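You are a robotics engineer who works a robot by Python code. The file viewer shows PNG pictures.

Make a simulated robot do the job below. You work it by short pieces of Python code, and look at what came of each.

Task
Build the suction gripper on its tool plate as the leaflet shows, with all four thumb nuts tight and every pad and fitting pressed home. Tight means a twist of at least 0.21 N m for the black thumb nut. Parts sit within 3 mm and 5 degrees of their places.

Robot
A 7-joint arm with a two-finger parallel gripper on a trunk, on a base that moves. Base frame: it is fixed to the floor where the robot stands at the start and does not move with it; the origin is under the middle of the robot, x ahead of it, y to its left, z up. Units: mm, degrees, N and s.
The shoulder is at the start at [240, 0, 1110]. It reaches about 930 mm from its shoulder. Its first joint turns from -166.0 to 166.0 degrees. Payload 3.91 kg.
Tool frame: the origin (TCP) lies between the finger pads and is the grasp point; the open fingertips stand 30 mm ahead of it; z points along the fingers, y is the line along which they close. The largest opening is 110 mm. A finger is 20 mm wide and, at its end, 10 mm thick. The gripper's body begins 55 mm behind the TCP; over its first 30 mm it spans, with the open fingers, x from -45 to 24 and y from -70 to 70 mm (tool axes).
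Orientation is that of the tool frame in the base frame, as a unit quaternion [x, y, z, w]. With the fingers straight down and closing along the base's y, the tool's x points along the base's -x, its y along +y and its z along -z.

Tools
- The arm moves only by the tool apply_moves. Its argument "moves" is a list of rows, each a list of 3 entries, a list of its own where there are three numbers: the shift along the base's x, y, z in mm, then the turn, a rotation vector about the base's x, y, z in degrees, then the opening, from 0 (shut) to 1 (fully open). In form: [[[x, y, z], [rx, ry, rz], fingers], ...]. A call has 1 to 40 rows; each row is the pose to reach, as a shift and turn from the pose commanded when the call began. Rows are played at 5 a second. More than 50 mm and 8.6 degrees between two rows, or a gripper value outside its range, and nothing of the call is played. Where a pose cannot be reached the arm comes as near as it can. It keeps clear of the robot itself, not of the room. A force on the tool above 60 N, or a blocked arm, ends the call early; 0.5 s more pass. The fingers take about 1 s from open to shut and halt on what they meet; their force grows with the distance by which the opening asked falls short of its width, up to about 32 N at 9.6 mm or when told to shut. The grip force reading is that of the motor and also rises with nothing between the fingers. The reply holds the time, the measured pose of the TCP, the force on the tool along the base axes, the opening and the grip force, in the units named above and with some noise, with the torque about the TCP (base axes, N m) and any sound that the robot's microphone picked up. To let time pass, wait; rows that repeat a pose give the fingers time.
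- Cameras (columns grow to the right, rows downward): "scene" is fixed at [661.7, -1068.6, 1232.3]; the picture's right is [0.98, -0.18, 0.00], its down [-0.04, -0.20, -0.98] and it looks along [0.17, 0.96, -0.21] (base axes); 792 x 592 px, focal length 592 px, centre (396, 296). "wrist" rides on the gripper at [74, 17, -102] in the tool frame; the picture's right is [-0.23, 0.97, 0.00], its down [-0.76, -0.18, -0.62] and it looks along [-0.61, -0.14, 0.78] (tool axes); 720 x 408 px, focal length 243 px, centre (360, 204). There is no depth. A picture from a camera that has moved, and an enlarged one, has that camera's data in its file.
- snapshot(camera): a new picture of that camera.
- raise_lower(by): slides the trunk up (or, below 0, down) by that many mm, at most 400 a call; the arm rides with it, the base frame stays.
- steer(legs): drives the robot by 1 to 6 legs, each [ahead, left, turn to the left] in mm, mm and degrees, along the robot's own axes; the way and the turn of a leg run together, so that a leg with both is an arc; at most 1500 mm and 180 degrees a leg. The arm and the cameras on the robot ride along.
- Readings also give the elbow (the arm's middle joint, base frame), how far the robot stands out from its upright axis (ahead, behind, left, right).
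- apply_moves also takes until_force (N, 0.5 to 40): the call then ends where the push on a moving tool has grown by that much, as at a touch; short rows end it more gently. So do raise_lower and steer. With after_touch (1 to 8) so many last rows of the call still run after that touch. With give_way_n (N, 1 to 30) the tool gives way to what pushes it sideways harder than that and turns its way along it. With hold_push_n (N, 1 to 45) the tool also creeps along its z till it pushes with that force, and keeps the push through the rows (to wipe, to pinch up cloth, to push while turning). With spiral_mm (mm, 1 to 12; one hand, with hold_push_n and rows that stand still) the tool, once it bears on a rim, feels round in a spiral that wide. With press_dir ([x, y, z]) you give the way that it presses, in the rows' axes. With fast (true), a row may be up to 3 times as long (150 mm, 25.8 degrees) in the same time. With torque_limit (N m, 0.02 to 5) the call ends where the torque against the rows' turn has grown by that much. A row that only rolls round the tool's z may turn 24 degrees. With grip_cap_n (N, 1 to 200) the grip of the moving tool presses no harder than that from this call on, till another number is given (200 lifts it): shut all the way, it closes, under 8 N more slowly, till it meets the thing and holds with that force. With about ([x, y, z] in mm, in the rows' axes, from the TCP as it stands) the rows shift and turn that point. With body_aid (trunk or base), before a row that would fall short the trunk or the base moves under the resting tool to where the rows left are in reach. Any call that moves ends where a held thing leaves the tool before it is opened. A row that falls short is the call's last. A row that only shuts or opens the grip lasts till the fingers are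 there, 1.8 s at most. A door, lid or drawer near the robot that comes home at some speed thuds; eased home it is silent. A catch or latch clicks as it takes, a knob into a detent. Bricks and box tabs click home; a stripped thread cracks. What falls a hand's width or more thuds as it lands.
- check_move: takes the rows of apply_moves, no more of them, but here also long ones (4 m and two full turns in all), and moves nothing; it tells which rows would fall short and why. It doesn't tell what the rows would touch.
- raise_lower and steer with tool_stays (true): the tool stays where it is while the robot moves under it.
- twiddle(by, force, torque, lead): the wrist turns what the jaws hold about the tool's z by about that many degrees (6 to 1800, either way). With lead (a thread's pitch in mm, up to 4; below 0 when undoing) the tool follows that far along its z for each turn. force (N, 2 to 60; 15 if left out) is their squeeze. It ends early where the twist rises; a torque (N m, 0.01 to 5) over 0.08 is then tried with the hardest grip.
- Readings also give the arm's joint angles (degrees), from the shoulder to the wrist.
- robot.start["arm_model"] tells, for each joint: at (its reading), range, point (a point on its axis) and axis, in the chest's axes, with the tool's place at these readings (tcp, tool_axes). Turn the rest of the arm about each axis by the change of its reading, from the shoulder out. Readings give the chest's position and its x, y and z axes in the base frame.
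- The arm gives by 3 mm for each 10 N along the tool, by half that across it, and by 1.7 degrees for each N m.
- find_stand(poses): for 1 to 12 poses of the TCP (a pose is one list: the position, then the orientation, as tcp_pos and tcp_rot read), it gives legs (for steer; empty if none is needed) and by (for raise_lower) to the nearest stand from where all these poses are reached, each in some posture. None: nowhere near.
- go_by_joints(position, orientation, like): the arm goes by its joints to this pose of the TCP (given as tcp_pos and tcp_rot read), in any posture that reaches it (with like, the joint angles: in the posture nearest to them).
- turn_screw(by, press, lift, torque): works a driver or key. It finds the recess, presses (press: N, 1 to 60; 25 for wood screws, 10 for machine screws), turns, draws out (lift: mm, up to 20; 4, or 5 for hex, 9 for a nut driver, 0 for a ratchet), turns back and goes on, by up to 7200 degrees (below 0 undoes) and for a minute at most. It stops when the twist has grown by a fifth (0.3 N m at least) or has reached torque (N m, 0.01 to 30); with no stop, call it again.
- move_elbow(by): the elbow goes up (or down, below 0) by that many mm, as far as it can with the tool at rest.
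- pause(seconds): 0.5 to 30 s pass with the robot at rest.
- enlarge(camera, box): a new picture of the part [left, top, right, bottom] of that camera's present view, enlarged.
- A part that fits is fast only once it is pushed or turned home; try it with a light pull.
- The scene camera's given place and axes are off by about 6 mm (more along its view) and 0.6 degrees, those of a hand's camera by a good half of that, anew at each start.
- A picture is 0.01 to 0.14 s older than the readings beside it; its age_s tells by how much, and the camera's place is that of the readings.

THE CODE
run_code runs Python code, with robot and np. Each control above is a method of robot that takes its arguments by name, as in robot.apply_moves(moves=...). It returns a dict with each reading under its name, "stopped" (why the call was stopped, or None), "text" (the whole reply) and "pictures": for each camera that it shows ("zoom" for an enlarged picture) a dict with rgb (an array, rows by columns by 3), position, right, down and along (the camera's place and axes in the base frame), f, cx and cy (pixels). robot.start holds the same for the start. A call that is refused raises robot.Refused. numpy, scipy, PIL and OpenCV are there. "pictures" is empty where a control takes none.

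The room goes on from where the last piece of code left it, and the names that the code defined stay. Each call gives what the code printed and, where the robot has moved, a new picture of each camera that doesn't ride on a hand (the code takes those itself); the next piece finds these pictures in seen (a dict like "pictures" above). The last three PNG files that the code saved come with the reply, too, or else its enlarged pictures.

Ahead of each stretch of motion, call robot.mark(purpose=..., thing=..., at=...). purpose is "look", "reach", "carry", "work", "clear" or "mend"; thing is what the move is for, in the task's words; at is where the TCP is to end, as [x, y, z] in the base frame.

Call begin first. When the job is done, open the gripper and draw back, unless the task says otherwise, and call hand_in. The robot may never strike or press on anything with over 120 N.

Request:
begin()

```text
The code runs in /workdir/runs/start0.
time: 0.0
tcp_pos: [398.4, -270.6, 1159.5]
tcp_rot: [0.0, 1.0, 0.0, 0.001]
force: [-0.5, -0.4, 0.4]
torque: [-0.03, 0.06, 0.01]
grip_width: 109.8
grasp_force: 0.0
joint angles: [-11.7, 113.0, 56.6, 123.3, 51.8, 102.0, 57.3]
elbow: [564.1, 37.7, 1269.5]
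trunk travel left (down, up): [-625.0, 57.0]
robot x, y, heading: [0.4, -0.7, -0.5]
stands out: [641.0, 340.0, 340.0, 340.0]
chest position: [140.0, -0.0, 1110.4]
chest axes: [[1.0, 0.0, 0.0], [0.0, 1.0, 0.0], [0.0, 0.0, 1.0]]
at 0 s; pictures: scene
```

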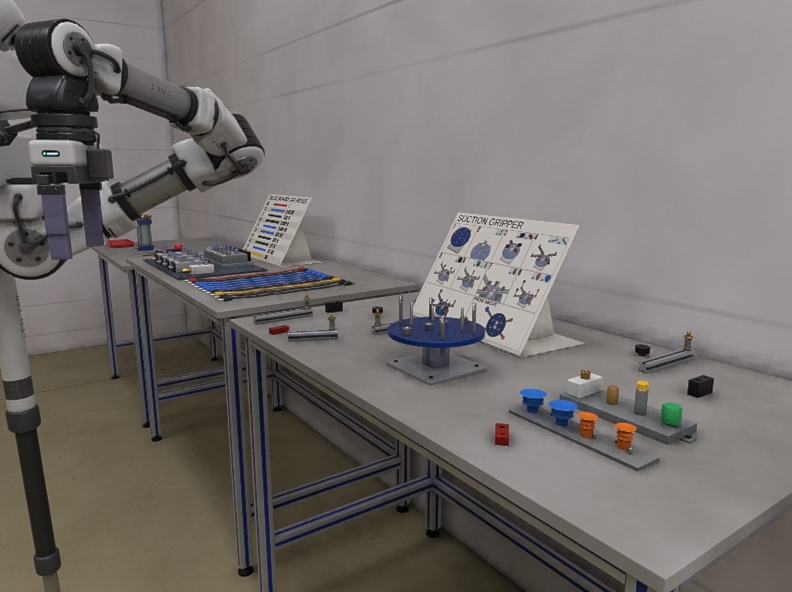

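```python
from PIL import Image
print(robot.start.keys())
print(robot.start['arm_model'])
def sv(p,name):
    Image.fromarray(np.asarray(p['rgb']).astype(np.uint8)).save(name)
r=robot.enlarge(camera='scene',box=[410,200,590,360]); sv(r['pictures']['zoom'],'a.png')
print({k:v for k,v in r['pictures']['zoom'].items() if k!='rgb'}, r['pictures']['zoom']['rgb'].shape)
r=robot.enlarge(camera='scene',box=[240,270,500,400]); sv(r['pictures']['zoom'],'b.png')
r=robot.enlarge(camera='scene',box=[480,320,730,480]); sv(r['pictures']['zoom'],'c.png')
```

```text
dict_keys(['stopped', 'text', 'time', 'tcp_pos', 'tcp_rot', 'force', 'torque', 'grip_width', 'grasp_force', 'joint angles', 'elbow', 'trunk travel left (down, up)', 'robot x, y, heading', 'stands out', 'chest position', 'chest axes', 'pictures', 'arm_model'])
{'at': [-11.75, 112.98, 56.65, 123.34, 51.84, 102.02, 57.26], 'range': [[-164.0, 164.0], [-66.0, 124.0], [-147.0, 147.0], [2.0, 147.0], [-164.0, 164.0], [-115.0, 115.0], [-172.0, 172.0]], 'point': [[100.0, 0.0, 100.0], [100.0, 0.0, 0.0], [197.3, 20.2, 42.2], [423.1, 37.1, 158.4], [387.9, -68.9, 203.7], [258.5, -270.3, 254.7], [258.5, -270.3, 184.7]], 'axis': [[0.0, 0.0, -1.0], [0.2036, -0.9791, 0.0], [0.9014, 0.1875, 0.3903], [0.4312, -0.4719, -0.769], [-0.5289, -0.8227, 0.2083], [0.8412, -0.5408, 0.0], [0.0, -0.0001, -1.0]], 'slides': [False, False, False, False, False, False, False], 'tcp': [258.5, -270.3, 49.7], 'tool_axes': [[-1.0, -0.0001, 0.0], [-0.0001, 1.0, -0.0001], [0.0, -0.0001, -1.0]]}
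{'position': array([  661.7, -1068.6,  1232.3]), 'right': array([ 0.9846, -0.1751,  0.    ]), 'down': array([-0.0362, -0.2035, -0.9784]), 'along': array([ 0.1713,  0.9633, -0.2067]), 'f': 2188.4, 'cx': 11.2, 'cy': 355.2, 'age_s': 0.05} (592, 792, 3)
at 0 s; pictures: a.png, b.png, c.png
```

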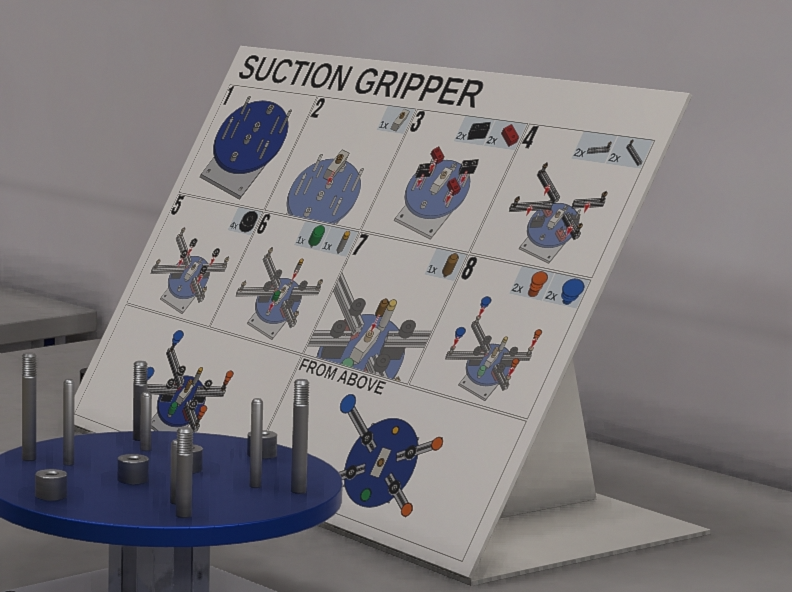

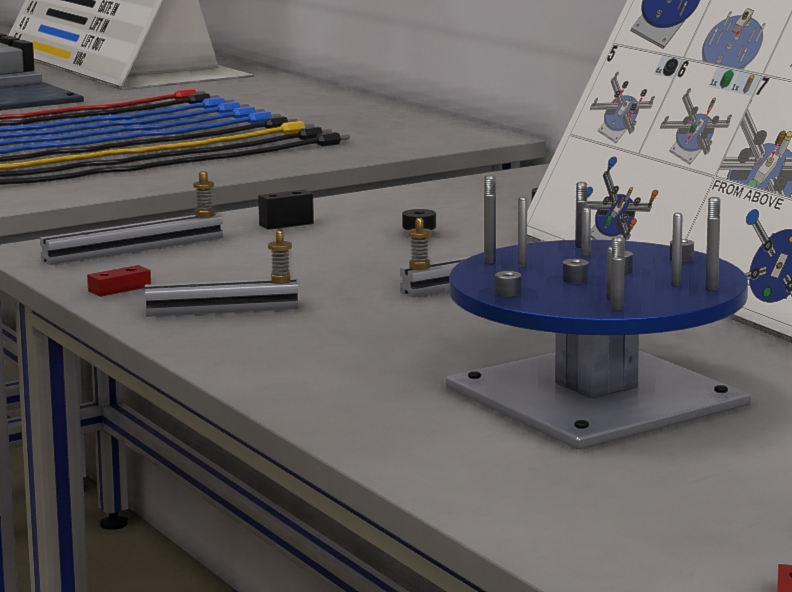

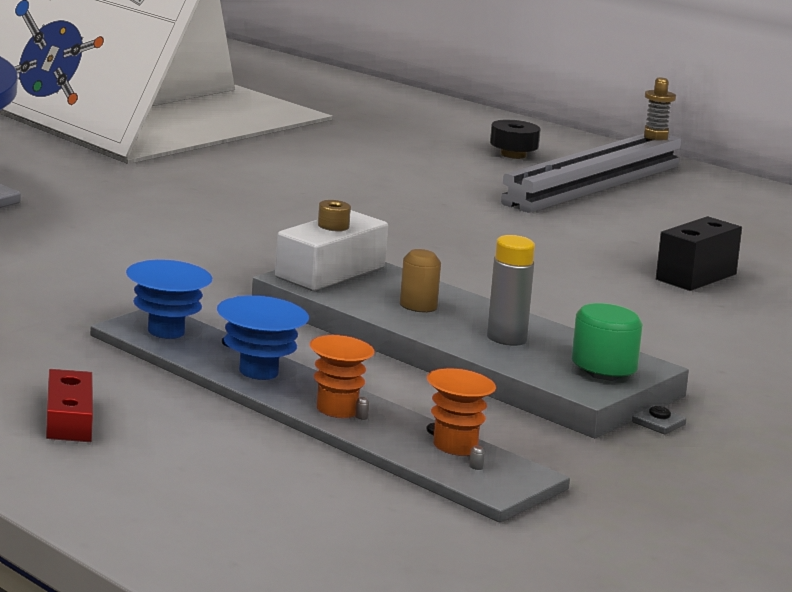

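```python
r=robot.enlarge(camera='scene',box=[440,215,510,275]); sv(r['pictures']['zoom'],'a.png')
r=robot.enlarge(camera='scene',box=[495,220,575,280]); sv(r['pictures']['zoom'],'b.png')
r=robot.enlarge(camera='scene',box=[425,255,505,315]); sv(r['pictures']['zoom'],'c.png')
```

```text
at 0 s; pictures: a.png, b.png, c.png
```

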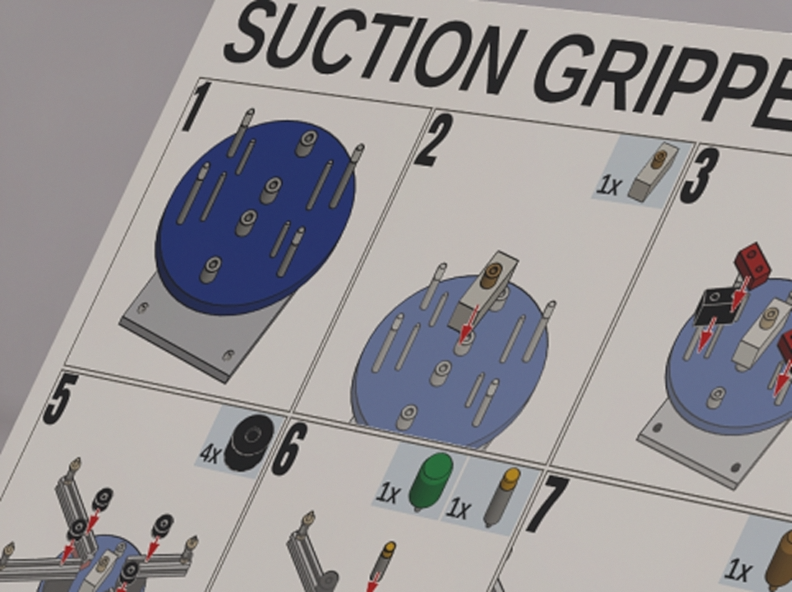

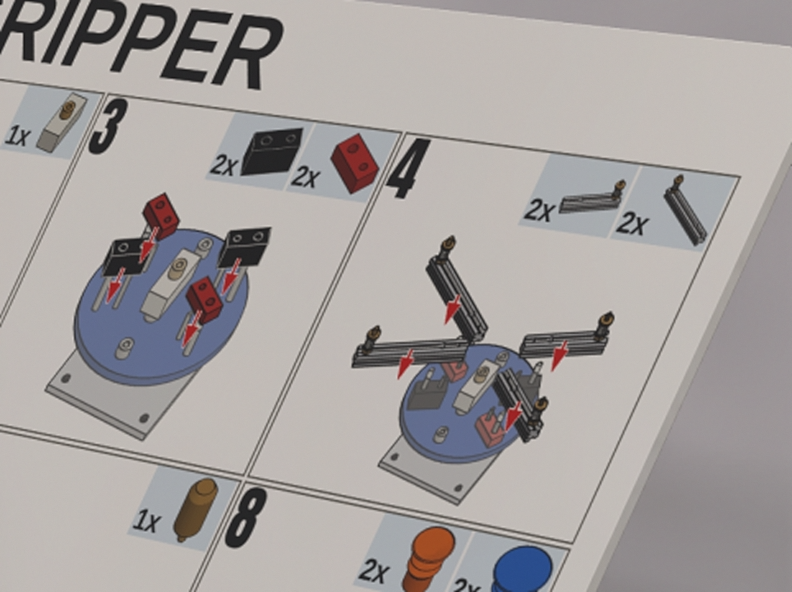

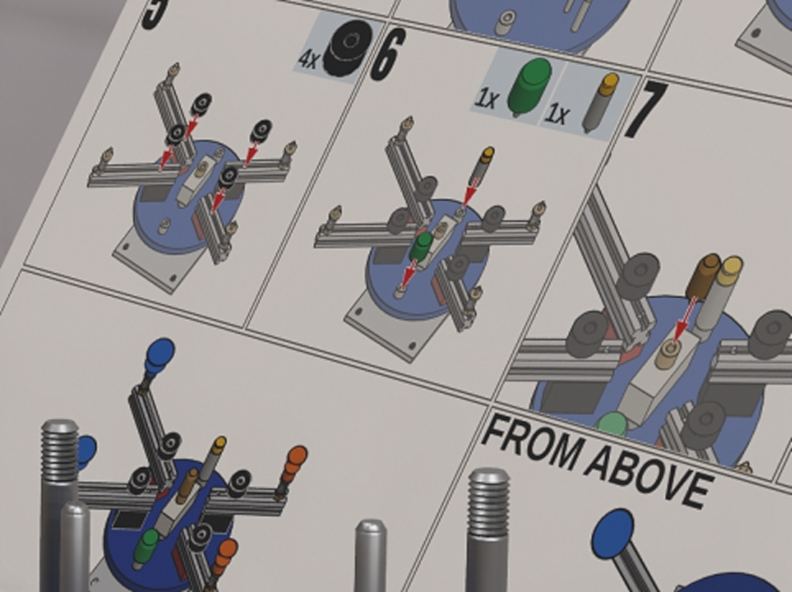

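```python
r=robot.enlarge(camera='scene',box=[475,255,555,315]); sv(r['pictures']['zoom'],'a.png')
r=robot.enlarge(camera='scene',box=[460,293,540,353]); sv(r['pictures']['zoom'],'b.png')
r=robot.snapshot(camera='wrist'); sv(r['pictures']['wrist'],'c.png')
print({k:v for k,v in r['pictures']['wrist'].items() if k!='rgb'})
```

```text
{'position': array([ 325.8, -252.6, 1261.3]), 'right': array([ 0.2281,  0.9737, -0.0019]), 'down': array([ 0.762 , -0.1774,  0.6228]), 'along': array([ 0.606 , -0.1435, -0.7824]), 'f': 242.7, 'cx': 360.0, 'cy': 204.0, 'age_s': 0.05}
at 0 s; pictures: a.png, b.png, c.png
```

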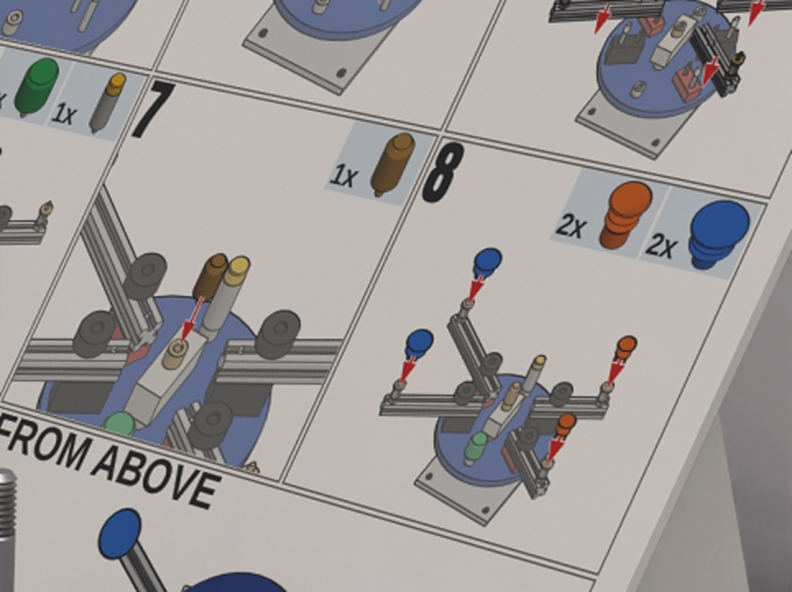

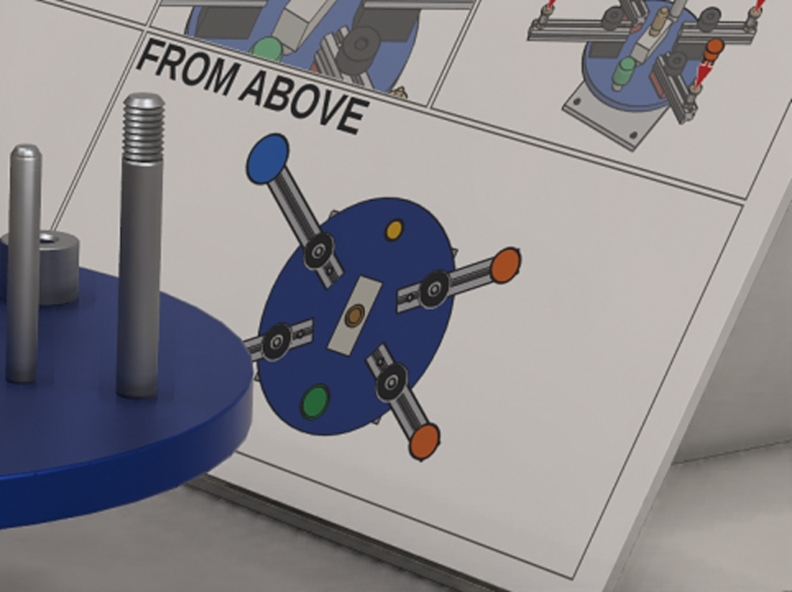

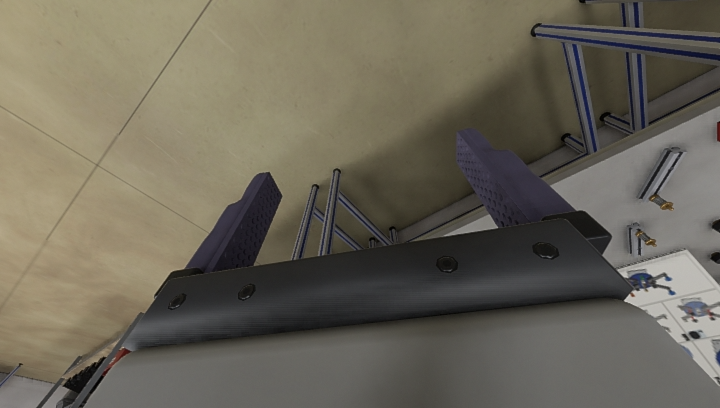

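```python
import cv2, pickle
from scipy.spatial.transform import Rotation as R
def ray(p,u,v):
    d=np.array(p['along'])+np.array(p['right'])*(u-p['cx'])/p['f']+np.array(p['down'])*(v-p['cy'])/p['f']
    return np.array(p['position'],float),d/np.linalg.norm(d)
def onz(p,u,v,z):
    o,d=ray(p,u,v); return o+d*(z-o[2])/d[2]
def proj(p,X):
    X=np.array(X,float)-np.array(p['position']); z=X@np.array(p['along'])
    return np.stack([p['cx']+p['f']*(X@np.array(p['right']))/z,p['cy']+p['f']*(X@np.array(p['down']))/z],-1)
def tri(obs):
    A=np.zeros((3,3));b=np.zeros(3)
    rs=[ray(*o) for o in obs]
    for o,d in rs:
        M=np.eye(3)-np.outer(d,d);A+=M;b+=M@o
    X=np.linalg.solve(A,b)
    return X,[round(float(np.linalg.norm(np.cross(X-o,d))),2) for o,d in rs]
def zoom(cam,box,name=None):
    p=robot.enlarge(camera=cam,box=[int(x) for x in box])['pictures']['zoom']
    if name: sv(p,name)
    return p
def snap(cam,name=None):
    p=robot.snapshot(camera=cam)['pictures'][cam]
    if name: sv(p,name)
    return p
np.set_printoptions(precision=2,suppress=True)
S0=snap('scene'); W0=snap('wrist')
wz=zoom('wrist',[580,100,720,280],'a.png')
sz=zoom('scene',[245,280,405,360],'b.png')
print(wz['rgb'].shape,sz['rgb'].shape)
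print(onz(S0,245,572,0), onz(S0,157,438,0), onz(S0,433,534,0))
```

```text
(408, 720, 3) (592, 792, 3)
[481.58 627.86   0.  ] [   5.27 1680.74    0.  ] [1109.82  718.07    0.  ]
at 0 s; pictures: a.png, b.png
```

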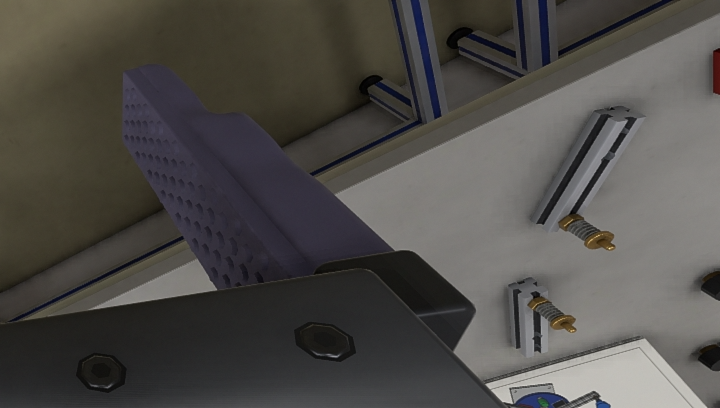

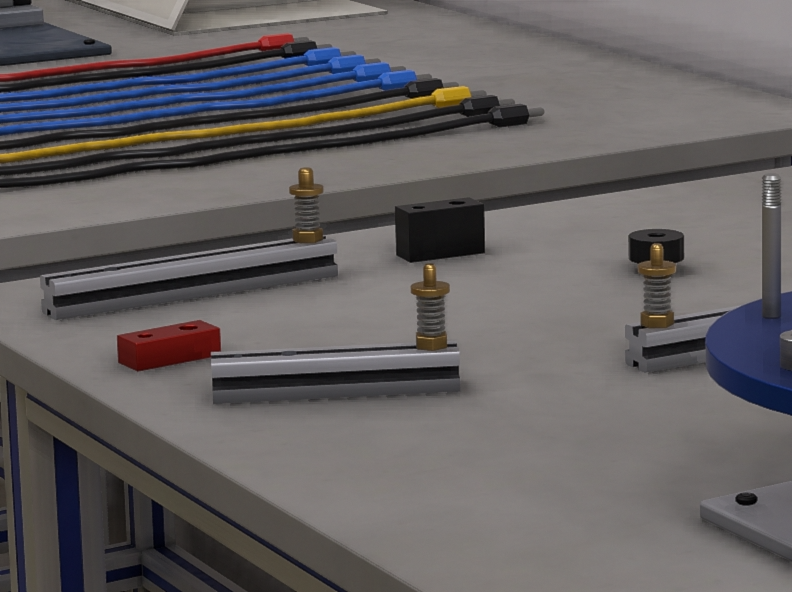

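```python
print(tri([(wz,612,247),(sz,430,265)]))
print(tri([(wz,574,329),(sz,657,244)]))
print(tri([(wz,570,222),(sz,431,345)]))
for z in [820,840,850,860]:
    print(z,[onz(S0,*q,z) for q in [(230,320),(665,582),(415,290),(437,375),(516,355),(583,343)]])
```

```text
(array([746.35, 254.53, 909.98]), [2.69, 2.69])
(array([855.65, 275.98, 909.95]), [3.2, 3.2])
(array([746.51, 253.63, 873.11]), [1.37, 1.37])
820 [array([483.51, 611.71, 820.  ]), array([1026.57, -592.31,  820.  ]), array([1087.66,  942.33,  820.  ]), array([948.54,  60.59, 820.  ]), array([1159.56,  160.99,  820.  ]), array([1357.03,  224.03,  820.  ])]
840 [array([492.15, 530.2 , 840.  ]), array([1008.87, -615.42,  840.  ]), array([1067.  ,  844.78,  840.  ]), array([934.63,   5.81, 840.  ]), array([1135.41,  101.34,  840.  ]), array([1323.3 ,  161.32,  840.  ])]
850 [array([496.48, 489.44, 850.  ]), array([1000.02, -626.97,  850.  ]), array([1056.66,  796.01,  850.  ]), array([927.67, -21.57, 850.  ]), array([1123.34,   71.52,  850.  ]), array([1306.43,  129.97,  850.  ])]
860 [array([500.8 , 448.69, 860.  ]), array([ 991.17, -638.52,  860.  ]), array([1046.33,  747.23,  860.  ]), array([920.71, -48.96, 860.  ]), array([1111.26,   41.7 ,  860.  ]), array([1289.57,   98.62,  860.  ])]
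at 0 s; pictures: none, as the robot has not moved
```

```python
items={'base corner front':(430,384),'base corner L':(387,365),'base corner R':(486,369),'red2':(502,444),'blk2':(700,394),'nut':(642,355),'armR a':(644,372),'armR b':(692,358),
'blue1':(533,412),'blue2':(562,425),'or1':(587,437),'or2':(624,449),'white':(583,394),'brown':(612,404),'yellow':(641,414),'green':(671,426),'red1':(279,333),'blk1':(334,311),'nut1':(378,312),'leaflet L':(411,317),'leaflet R':(521,358)}
for k,v in items.items(): print(k,onz(S0,*v,850))
p=zoom('scene',[380,285,500,390],'a.png'); PZ=p
# top-down rectified view
def ortho(p,z,x0,x1,y0,y1,s=1.0):
    xs=np.arange(x1,x0,-1/s); ys=np.arange(y1,y0,-1/s)
    X,Y=np.meshgrid(xs,ys,indexing='ij')
    P=np.stack([X,Y,np.full_like(X,z)],-1)
    uv=proj(p,P.reshape(-1,3)).reshape(X.shape+(2,)).astype(np.float32)
    return cv2.remap(np.asarray(p['rgb']).astype(np.uint8),uv[...,0]-0.5,uv[...,1]-0.5,cv2.INTER_CUBIC)
Image.fromarray(ortho(S0,850,400,1500,-700,800,0.7)).save('b.png')
```

```text
base corner front [903.18 -66.93 850.  ]
base corner L [842.94  54.14 850.  ]
base corner R [1031.39   -4.37  850.  ]
red2 [ 948.47 -322.64  850.  ]
blk2 [1357.61 -198.28  850.  ]
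nut [1386.84   24.66  850.  ]
armR a [1328.13  -75.23  850.  ]
armR b [1477.87  -12.46  850.  ]
blue1 [1037.93 -221.81  850.  ]
blue2 [1061.88 -277.04  850.  ]
or1 [1079.35 -322.78  850.  ]
or2 [1111.92 -367.51  850.  ]
white [1155.72 -162.38  850.  ]
brown [1181.8  -213.21  850.  ]
yellow [1205.73 -259.85  850.  ]
green [1224.73 -309.71  850.  ]
red1 [625.  337.3 850. ]
blk1 [772.63 543.9  850.  ]
nut1 [891.83 510.54 850.  ]
leaflet L [970.45 438.26 850.  ]
leaflet R [1125.99   50.12  850.  ]
at 0 s; pictures: a.png, b.png
```

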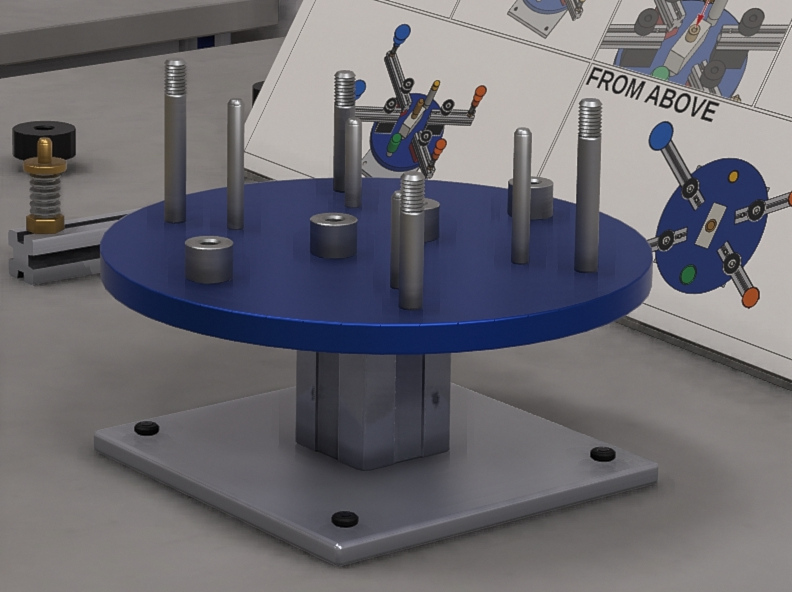

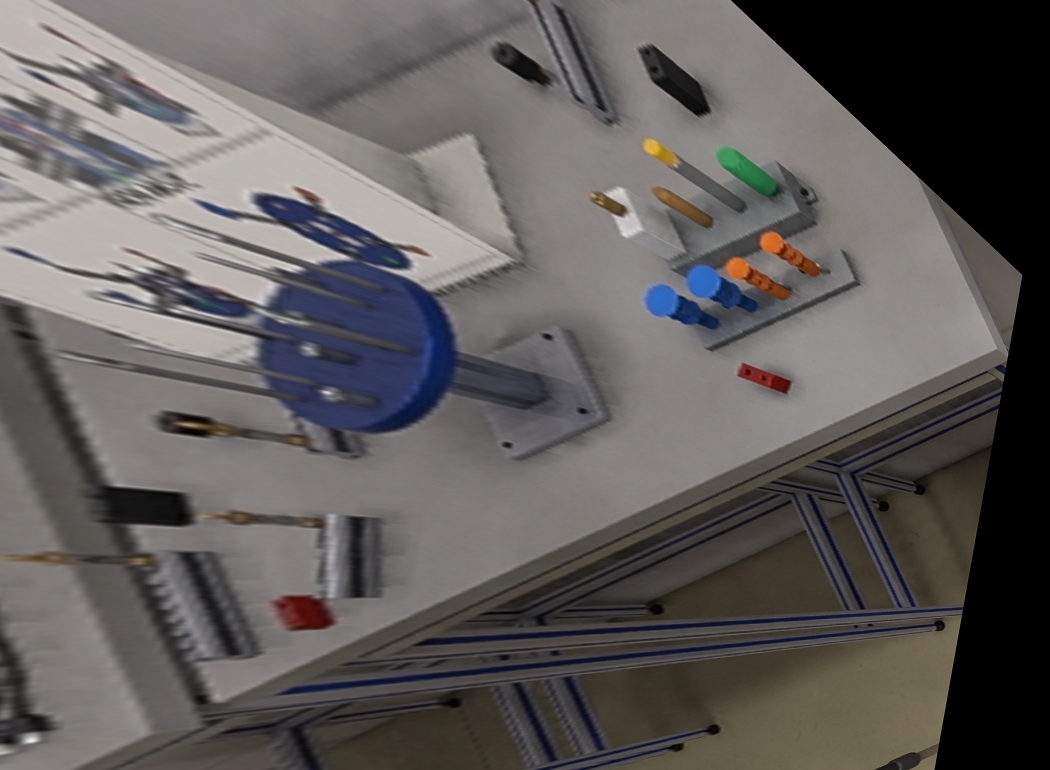

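```python
LZ=zoom('scene',[405,205,590,362])
print(LZ['f'],LZ['cx'],LZ['cy'])
# corners in the full picture
cs=np.array([[457.0,211.7],[579.3,224.3],[520.3,356.5],[411.3,315.8]])
big=np.zeros((592*6,792*6,3),np.uint8)
for x0 in range(396,600,132):
    for y0 in (200,298):
        p=zoom('scene',[x0,y0,x0+132,y0+98])
        s=p['f']/S0['f']
        # map to 6x canvas
        M=np.array([[6/s,0,(S0['cx']-p['cx']/s)*6],[0,6/s,(S0['cy']-p['cy']/s)*6]])
        w=cv2.warpAffine(np.asarray(p['rgb']).astype(np.uint8),M,(792*6,592*6))
        m=w.sum(2)>0; m=cv2.erode(m.astype(np.uint8),np.ones((3,3)))>0
        big[m]=w[m]
H=cv2.getPerspectiveTransform((cs*6).astype(np.float32),np.float32([[0,0],[1500,0],[1500,1150],[0,1150]]))
Image.fromarray(cv2.warpPerspective(big,H,(1500,1150),flags=cv2.INTER_CUBIC)).save('a.png')
help(robot.find_stand)
```

```text
2230.2 13.3 343.1
Help on function call in module __main__:

call(**given)
at 0 s; pictures: a.png
```

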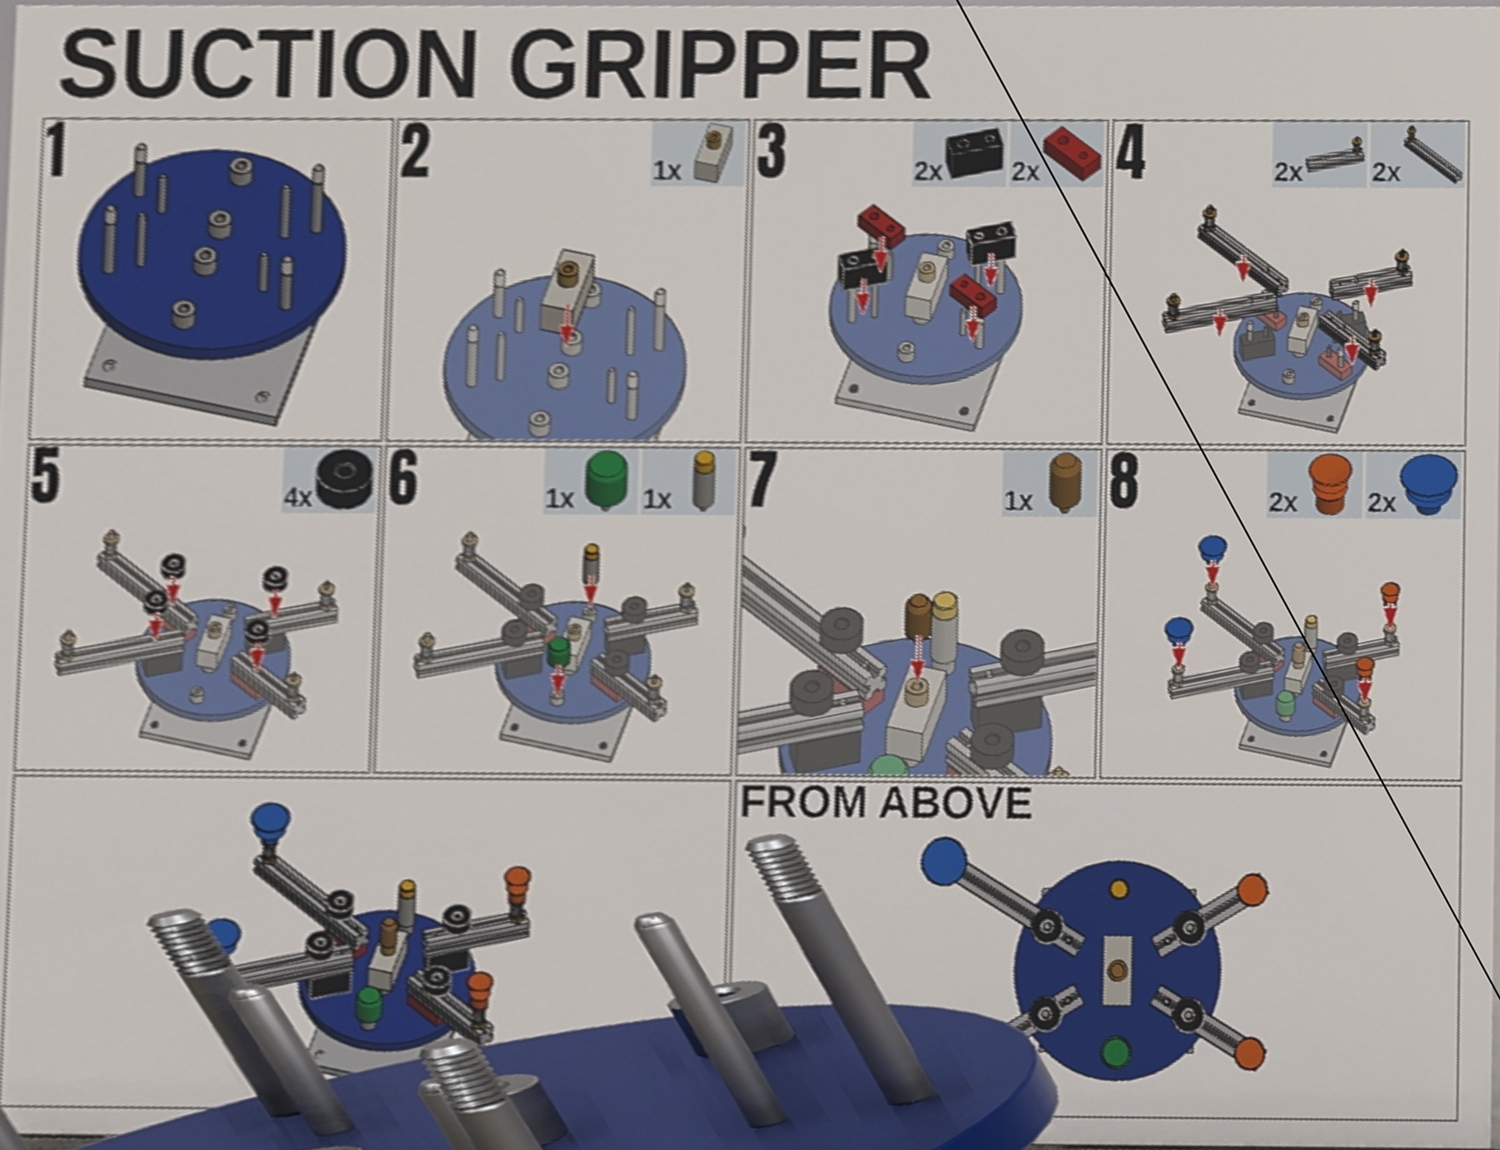

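```python
AM=robot.start['arm_model']
def fk(q):
    T=np.eye(4); pts=[]
    for i in range(7):
        a=np.array(AM['axis'][i]);p=np.array(AM['point'][i])
        pts.append((T@np.r_[p,1])[:3])
        Rm=R.from_rotvec(a/np.linalg.norm(a)*np.radians(q[i]-AM['at'][i])).as_matrix()
        M=np.eye(4);M[:3,:3]=Rm;M[:3,3]=p-Rm@p
        T=T@M
    return (T@np.r_[AM['tcp'],1])[:3],T[:3,:3]@np.array(AM['tool_axes']).T,pts
for j4 in [2,10,20,30,40,100,130,147]:
    q=list(AM['at']);q[3]=j4
    _,_,pts=fk(q);print(j4,np.linalg.norm(pts[5]-pts[1]))
st=robot.start
for x in [400,440,480,520,900,930,960]:
  for z in [885,1000]:
    r=robot.check_move(moves=[[[x-398,270,z-1160],[0,0,0],1]])
    print(x,z,r['text'][:300])
```

```text
2 721.1677160171523
10 723.4553622847812
20 721.3587778219686
30 713.7722175049922
40 700.7534196391885
100 516.8855092805192
130 368.2498360244821
147 272.1543793953569
400 885 would fall short: row 1 (row 1: joint 4 at its end (1 is at the shoulder); short by 237.0 mm and 0.0 degrees; the last pose is in reach with the trunk moved by -250.0 mm; with body_aid the robot looks for a place from which the rows are in reach)
400 1000 would fall short: row 1 (row 1: joint 4 at its end (1 is at the shoulder); short by 158.0 mm and 0.0 degrees; the last pose is in reach with the trunk moved by -150.0 mm; with body_aid the robot looks for a place from which the rows are in reach)
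440 885 would fall short: row 1 (row 1: joint 4 at its end (1 is at the shoulder); short by 224.0 mm and 0.0 degrees; the last pose is in reach with the trunk moved by -250.0 mm; with body_aid the robot looks for a place from which the rows are in reach)
440 1000 would fall short: row 1 (row 1: joint 4 at its end (1 is at the shoulder); short by 136.0 mm and 0.0 degrees; the last pose is in reach with the trunk moved by -100.0 mm; with body_aid the robot looks for a place from which the rows are in reach)
480 885 would fall short: row 1 (row 1: joint 4 at its end (1 is at the shoulder); short by 207.0 mm and 0.0 degrees; the last pose is in reach with the trunk moved by -150.0 mm; with body_aid the robot looks for a place from which the rows are in reach)
480 1000 would fall short: row 1 (row 1: joint 4 at its end (1 is at the shoulder); short by 94.0 mm and 0.0 degrees; the last pose is in reach with the trunk moved by -50.0 mm; with body_aid the robot looks for a place from which the rows are in reach)
520 885 would fall short: row 1 (row 1: joint 4 at its end (1 is at the shoulder); short by 158.0 mm and 0.0 degrees; another posture of the arm reaches the last pose; with body_aid the robot looks for a place from which the rows are in reach)
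520 1000 every row is in reach
900 885 every row is in reach
900 1000 every row is in reach
930 885 every row is in reach
930 1000 every row is in reach
960 885 every row is in reach
960 1000 would fall short: row 1 (row 1: joint 7 at its end (1 is at the shoulder); short by 4.0 mm and 0.0 degrees; the last pose is in reach with the trunk moved by 50.0 mm; with body_aid the robot looks for a place from which the rows are in reach)
at 0 s; pictures: scene
```

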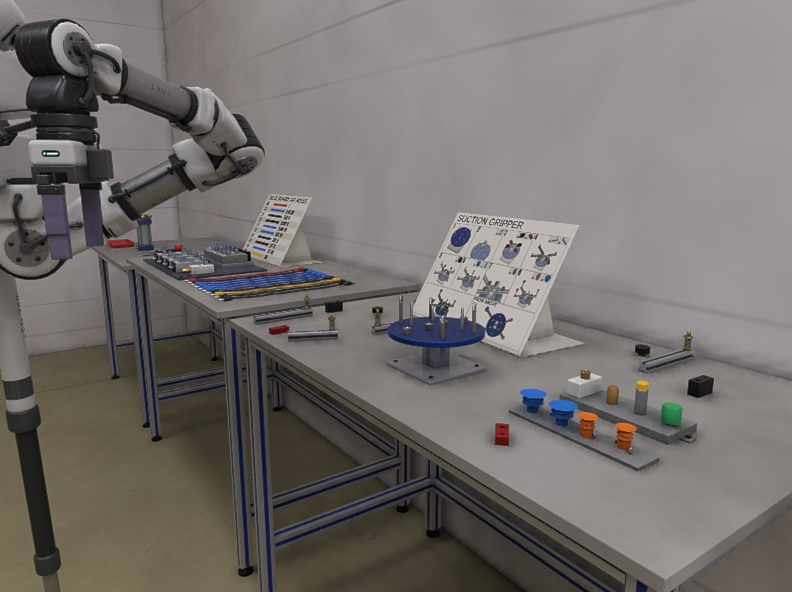

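```python
TH=np.radians(24.3); U=np.array([np.cos(TH),np.sin(TH),0]); V=np.array([-np.sin(TH),np.cos(TH),0]); Z=np.array([0,0,1.0])
C=np.array([937.,25,0])
def T2B(u,v,z=0): return C+U*u+V*v+Z*z
def B2T(X): X=np.array(X)-C; return np.stack([X@U,X@V,X[...,2]],-1)
last=robot.start
def show(r):
    global last
    last=r
    print('t',r['time'],'stop',r['stopped'],'tcp',np.array(r['tcp_pos']),'uvz',B2T(r['tcp_pos']),'F',r['force'],'T',r['torque'],'w',r['grip_width'],'gf',r['grasp_force'],'q',r['joint angles'])
def leg_to(xy,head,cur):
    th=np.radians(head-cur[2]); h=np.radians(cur[2])
    d=np.array(xy[:2])-np.array(cur[:2]); d=np.array([[np.cos(h),np.sin(h)],[-np.sin(h),np.cos(h)]])@d
    if abs(th)>1e-4:
        Vm=np.array([[np.sin(th),-(1-np.cos(th))],[1-np.cos(th),np.sin(th)]])/th; d=np.linalg.solve(Vm,d)
    return [float(d[0]),float(d[1]),float(np.degrees(th))]
lg=leg_to(T2B(-540,-180),24.3,[0,0,0]);print(lg)
robot.mark(purpose='reach',thing='white block',at=[float(x) for x in T2B(105,-272,910)])
r=robot.steer(legs=[lg]);show(r);print(r['text'])
W1=snap('wrist','a.png')
```

```text
[434.5030554007228, -465.8785718527658, 24.3]
t 4.3 stop None tcp [ 996.2 -442.9 1159.8] uvz [-138.59 -450.81 1159.8 ] F [0.6, -0.1, -0.2] T [0.01, 0.01, -0.01] w 109.8 gf 0.0 q [-11.7, 113.0, 56.6, 123.3, 51.8, 102.0, 57.3]
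time: 4.3
tcp_pos: [996.2, -442.9, 1159.8]
tcp_rot: [-0.213, 0.977, 0.0, 0.0]
force: [0.6, -0.1, -0.2]
torque: [0.01, 0.01, -0.01]
grip_width: 109.8
grasp_force: 0.0
joint angles: [-11.7, 113.0, 56.6, 123.3, 51.8, 102.0, 57.3]
elbow: [1017.5, -95.9, 1269.3]
trunk travel left (down, up): [-625.0, 57.0]
robot x, y, heading: [521.0, -365.0, 24.5]
stands out: [641.0, 340.0, 340.0, 340.0]
chest position: [648.7, -305.2, 1110.4]
chest axes: [[0.9095, 0.4157, 0.0003], [-0.4157, 0.9095, -0.0001], [-0.0003, 0.0, 1.0]]
at 4 s; pictures: scene, a.png
```

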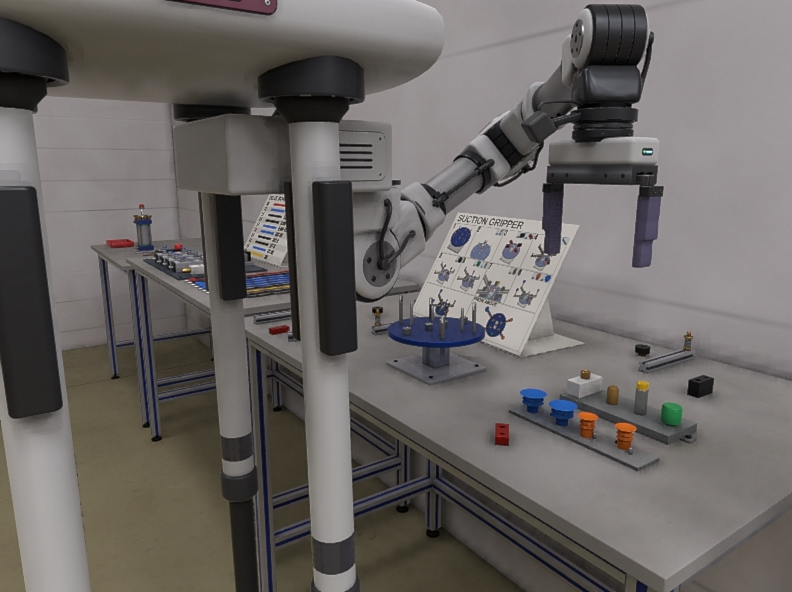

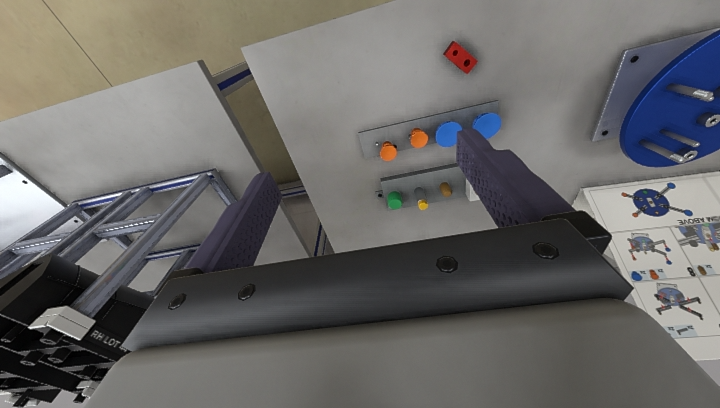

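```python
import time
t0=time.time()
for i in range(5):
    r=robot.snapshot(camera='wrist');p=r['pictures']['wrist'];print(p['position'],np.array(p['along'])*100,np.array(p['right'])*100,r.get('tcp_pos'),r.get('tcp_rot'))
print(time.time()-t0, r['text'])
A1=zoom('wrist',[350,100,530,220],'a.png')
A2=zoom('wrist',[560,20,720,200],'b.png')
A3=zoom('wrist',[570,175,720,330],'c.png')
print(time.time()-t0)
```

```text
[ 923.  -458.1 1260.9] [ 61.1   12.15 -78.23] [-19.7   98.04  -0.16] None None
[ 923.  -458.1 1260.9] [ 61.1   12.15 -78.23] [-19.7   98.04  -0.16] None None
[ 923.  -458.1 1260.9] [ 61.1   12.15 -78.23] [-19.7   98.04  -0.16] None None
[ 923.  -458.1 1260.9] [ 61.1   12.15 -78.23] [-19.7   98.04  -0.16] None None
[ 923.  -458.1 1260.9] [ 61.1   12.15 -78.23] [-19.7   98.04  -0.16] None None
1.1114799976348877 taken
2.9514427185058594
at 4 s; pictures: a.png, b.png, c.png
```

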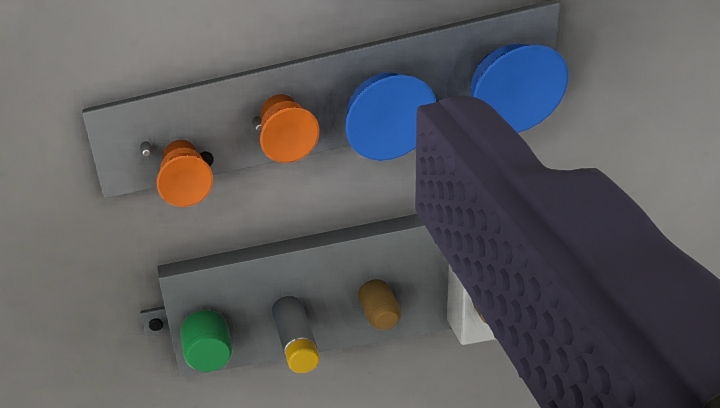

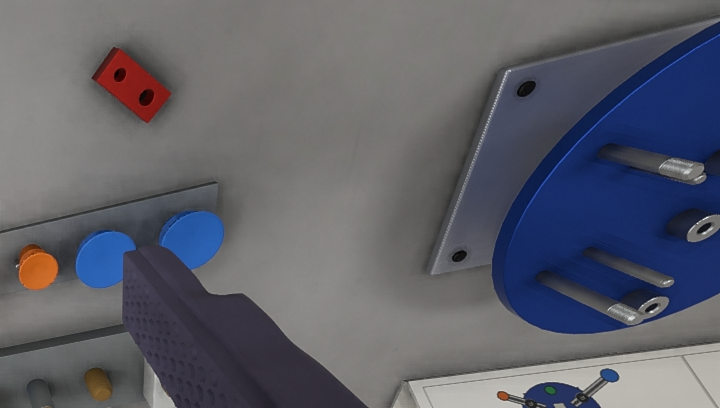

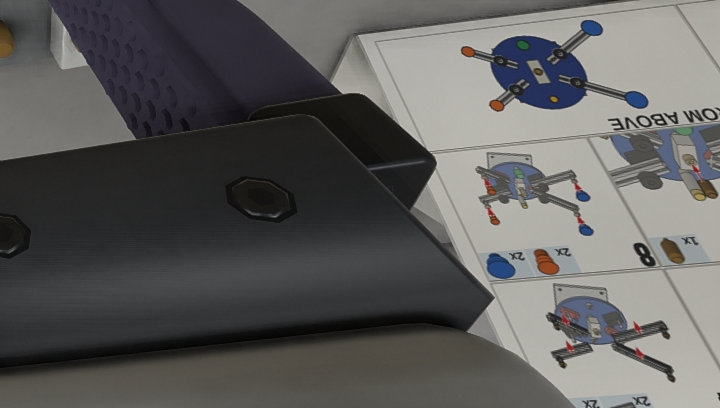

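```python
def grab(cam,box=None,s=6):
    base=robot.snapshot(camera=cam)['pictures'][cam]
    Hh,Ww=base['rgb'].shape[:2]
    if box is None: box=[0,0,Ww,Hh] if cam=='scene' else [0,0,720,272]
    x0,y0,x1,y1=[int(round(b)) for b in box]
    x0=max(x0,0);y0=max(y0,0);x1=min(x1,Ww);y1=min(y1,Hh)
    tw,th=(120,68) if cam=='wrist' else (132,98)
    out=np.zeros(((y1-y0)*s,(x1-x0)*s,3),np.uint8)
    P={k:v for k,v in base.items() if k!='rgb'}
    P.update(f=base['f']*s,cx=(base['cx']-x0)*s,cy=(base['cy']-y0)*s,cam=cam,base=base)
    stx,sty=(tw,th) if cam=='wrist' else (130,96)
    for xx in range(x0,x1,stx):
        for yy in range(y0,y1,sty):
            a=min(xx,Ww-tw);b=min(yy,Hh-th)
            p=zoom(cam,[a,b,a+tw,b+th]); k=P['f']/p['f']
            if abs(k-1)<1e-3: k=1.0
            M=np.array([[k,0,P['cx']-k*p['cx']+0.5*k-0.5],[0,k,P['cy']-k*p['cy']+0.5*k-0.5]])
            w=cv2.warpAffine(np.asarray(p['rgb']).astype(np.uint8),M,out.shape[1::-1],flags=cv2.INTER_LINEAR,borderMode=cv2.BORDER_REPLICATE)
            m=cv2.warpAffine(np.ones(p['rgb'].shape[:2],np.uint8),M,out.shape[1::-1],flags=cv2.INTER_NEAREST)>0
            out[m]=w[m]
    P['rgb']=out; P['tcp']=np.array(last['tcp_pos']); P['rot']=np.array(last['tcp_rot']); P['w']=last['grip_width']
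    return P
def crop(P,box,k=1):
    x0,y0,x1,y1=[int(round(b)) for b in box]
    Q=dict(P); im=P['rgb']
    M=np.array([[k,0,-k*x0+0.5*k-0.5],[0,k,-k*y0+0.5*k-0.5]],float)
    if k<1: im=cv2.GaussianBlur(im,(0,0),0.4/k)
    Q['rgb']=cv2.warpAffine(im,M,(int((x1-x0)*k),int((y1-y0)*k)),flags=cv2.INTER_CUBIC)
    Q['f']=P['f']*k;Q['cx']=(P['cx']-x0)*k;Q['cy']=(P['cy']-y0)*k
    return Q
SG=grab('scene',[360,280,730,480]); G1=grab('wrist',[300,0,720,272])
print(SG['rgb'].shape,G1['rgb'].shape)
s1=crop(SG,[800,250,2220,1200],1); sv(s1,'a.png')
w1=crop(G1,[300,200,1300,1300],1); sv(w1,'b.png')
```

```text
(1200, 2220, 3) (1632, 2520, 3)
at 4 s; pictures: a.png, b.png
```

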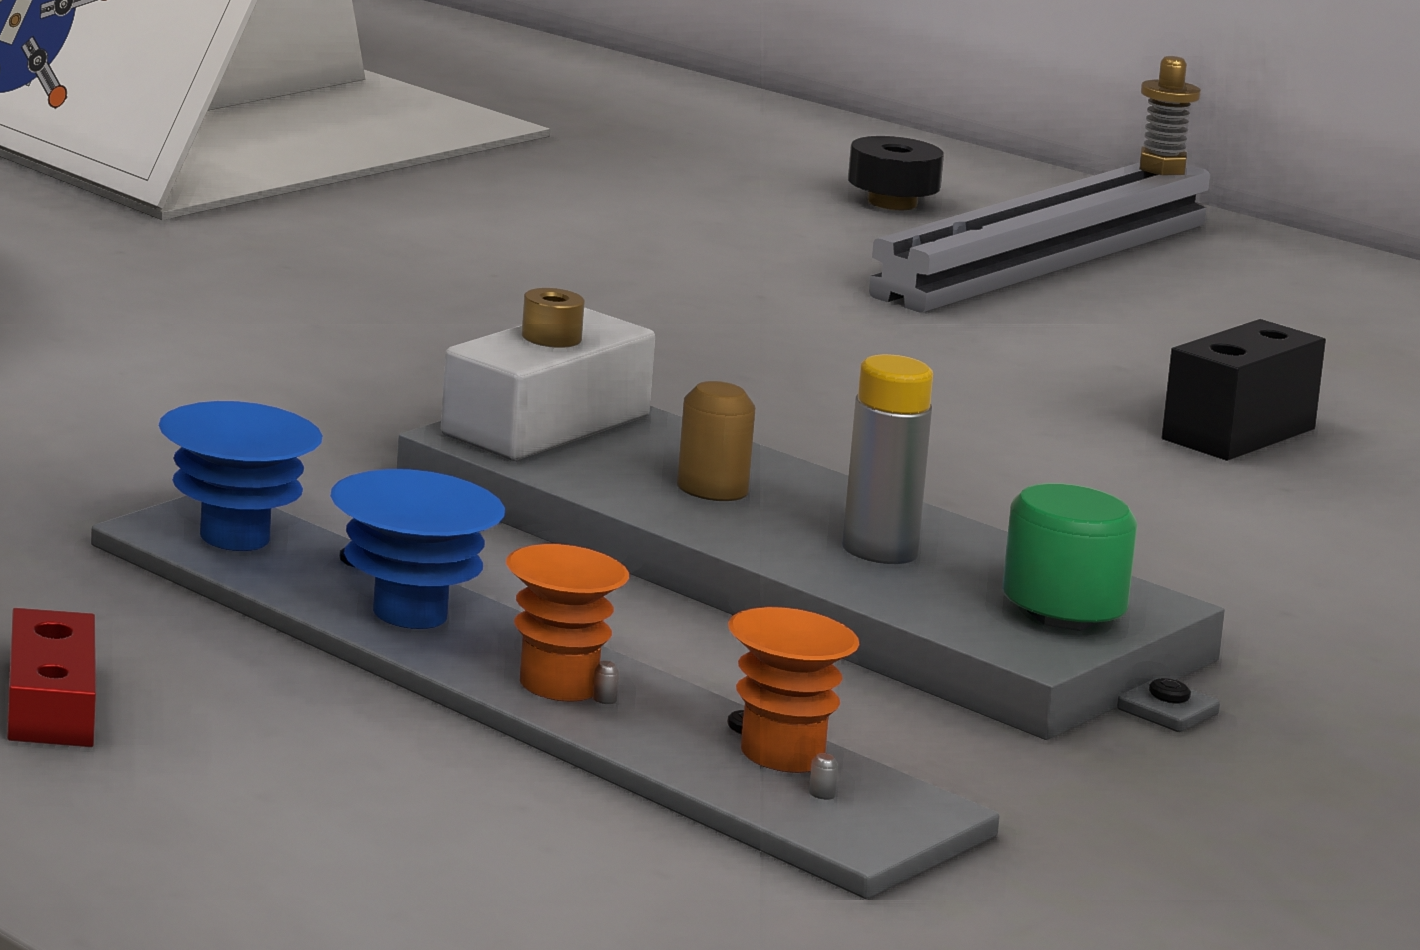

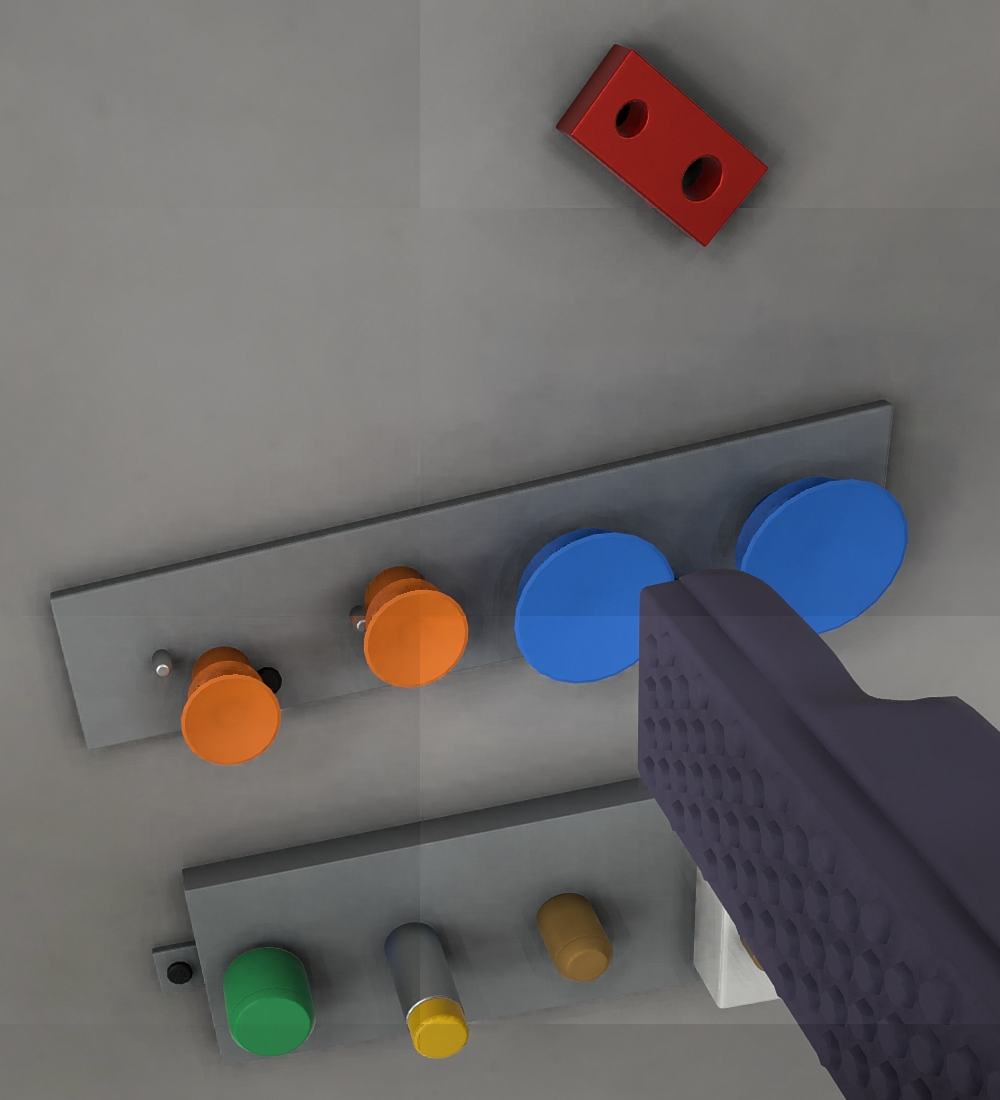

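```python
pairs={'redS':((53,671),(631,118)),'redB':((54,630),(702,178)),'or2':((793,633),(231,719)),'or1':((568,568),(416,638)),'yel':((897,367),(439,1036)),'grn':((1073,503),(270,1023)),'brn':((719,389),(587,962)),
'pin2':((825,757),(163,670)),'trayc':((868,879),(52,598)),'trayc2':((998,818),(89,748)),'trayc3':((92,531),(891,405)),'tB':((1050,685),(186,889)),'scr':((1170,685),(179,973)),'wc':((655,333),(722,1006))}
for k,(a,b) in pairs.items():
    X,e=tri([(s1,*a),(w1,*b)]); print(k,B2T(X),e)
for k,a,z in [('wport',(554,297),902),('w1',(446,350),892),('w2',(518,375),892),('w3',(655,332),892),('w4',(590,310),892)]:
    print(k,B2T(onz(s1,*a,z)))
```

```text
redS [-135.28 -319.18  866.6 ] [3.24, 3.24]
redB [-119.04 -302.79  866.78] [3.32, 3.32]
or2 [ -14.5  -433.01  886.55] [3.74, 3.74]
or1 [ -27.62 -380.59  887.34] [3.84, 3.84]
yel [  91.14 -387.22  914.46] [3.75, 3.75]
grn [  90.88 -437.07  894.49] [3.74, 3.74]
brn [  89.07 -337.55  893.91] [3.95, 3.95]
pin2 [ -23.48 -449.6   865.16] [3.58, 3.58]
trayc [ -47.67 -477.39  854.78] [3.76, 3.76]
trayc2 [   2.08 -476.99  854.23] [3.51, 3.51]
trayc3 [ -51.51 -248.64  857.53] [3.23, 3.23]
tB [  54.22 -456.28  864.04] [3.88, 3.88]
scr [  92.41 -464.76  857.03] [3.73, 3.73]
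wc [ 119.39 -294.64  890.84] [4.23, 4.23]
wport [  99.62 -280.07  902.  ]
w1 [  62.55 -273.67  892.  ]
w2 [  62.99 -297.81  892.  ]
w3 [ 122.81 -297.14  892.  ]
w4 [ 123.1  -274.92  892.  ]
at 4 s; pictures: none, as the robot has not moved
```

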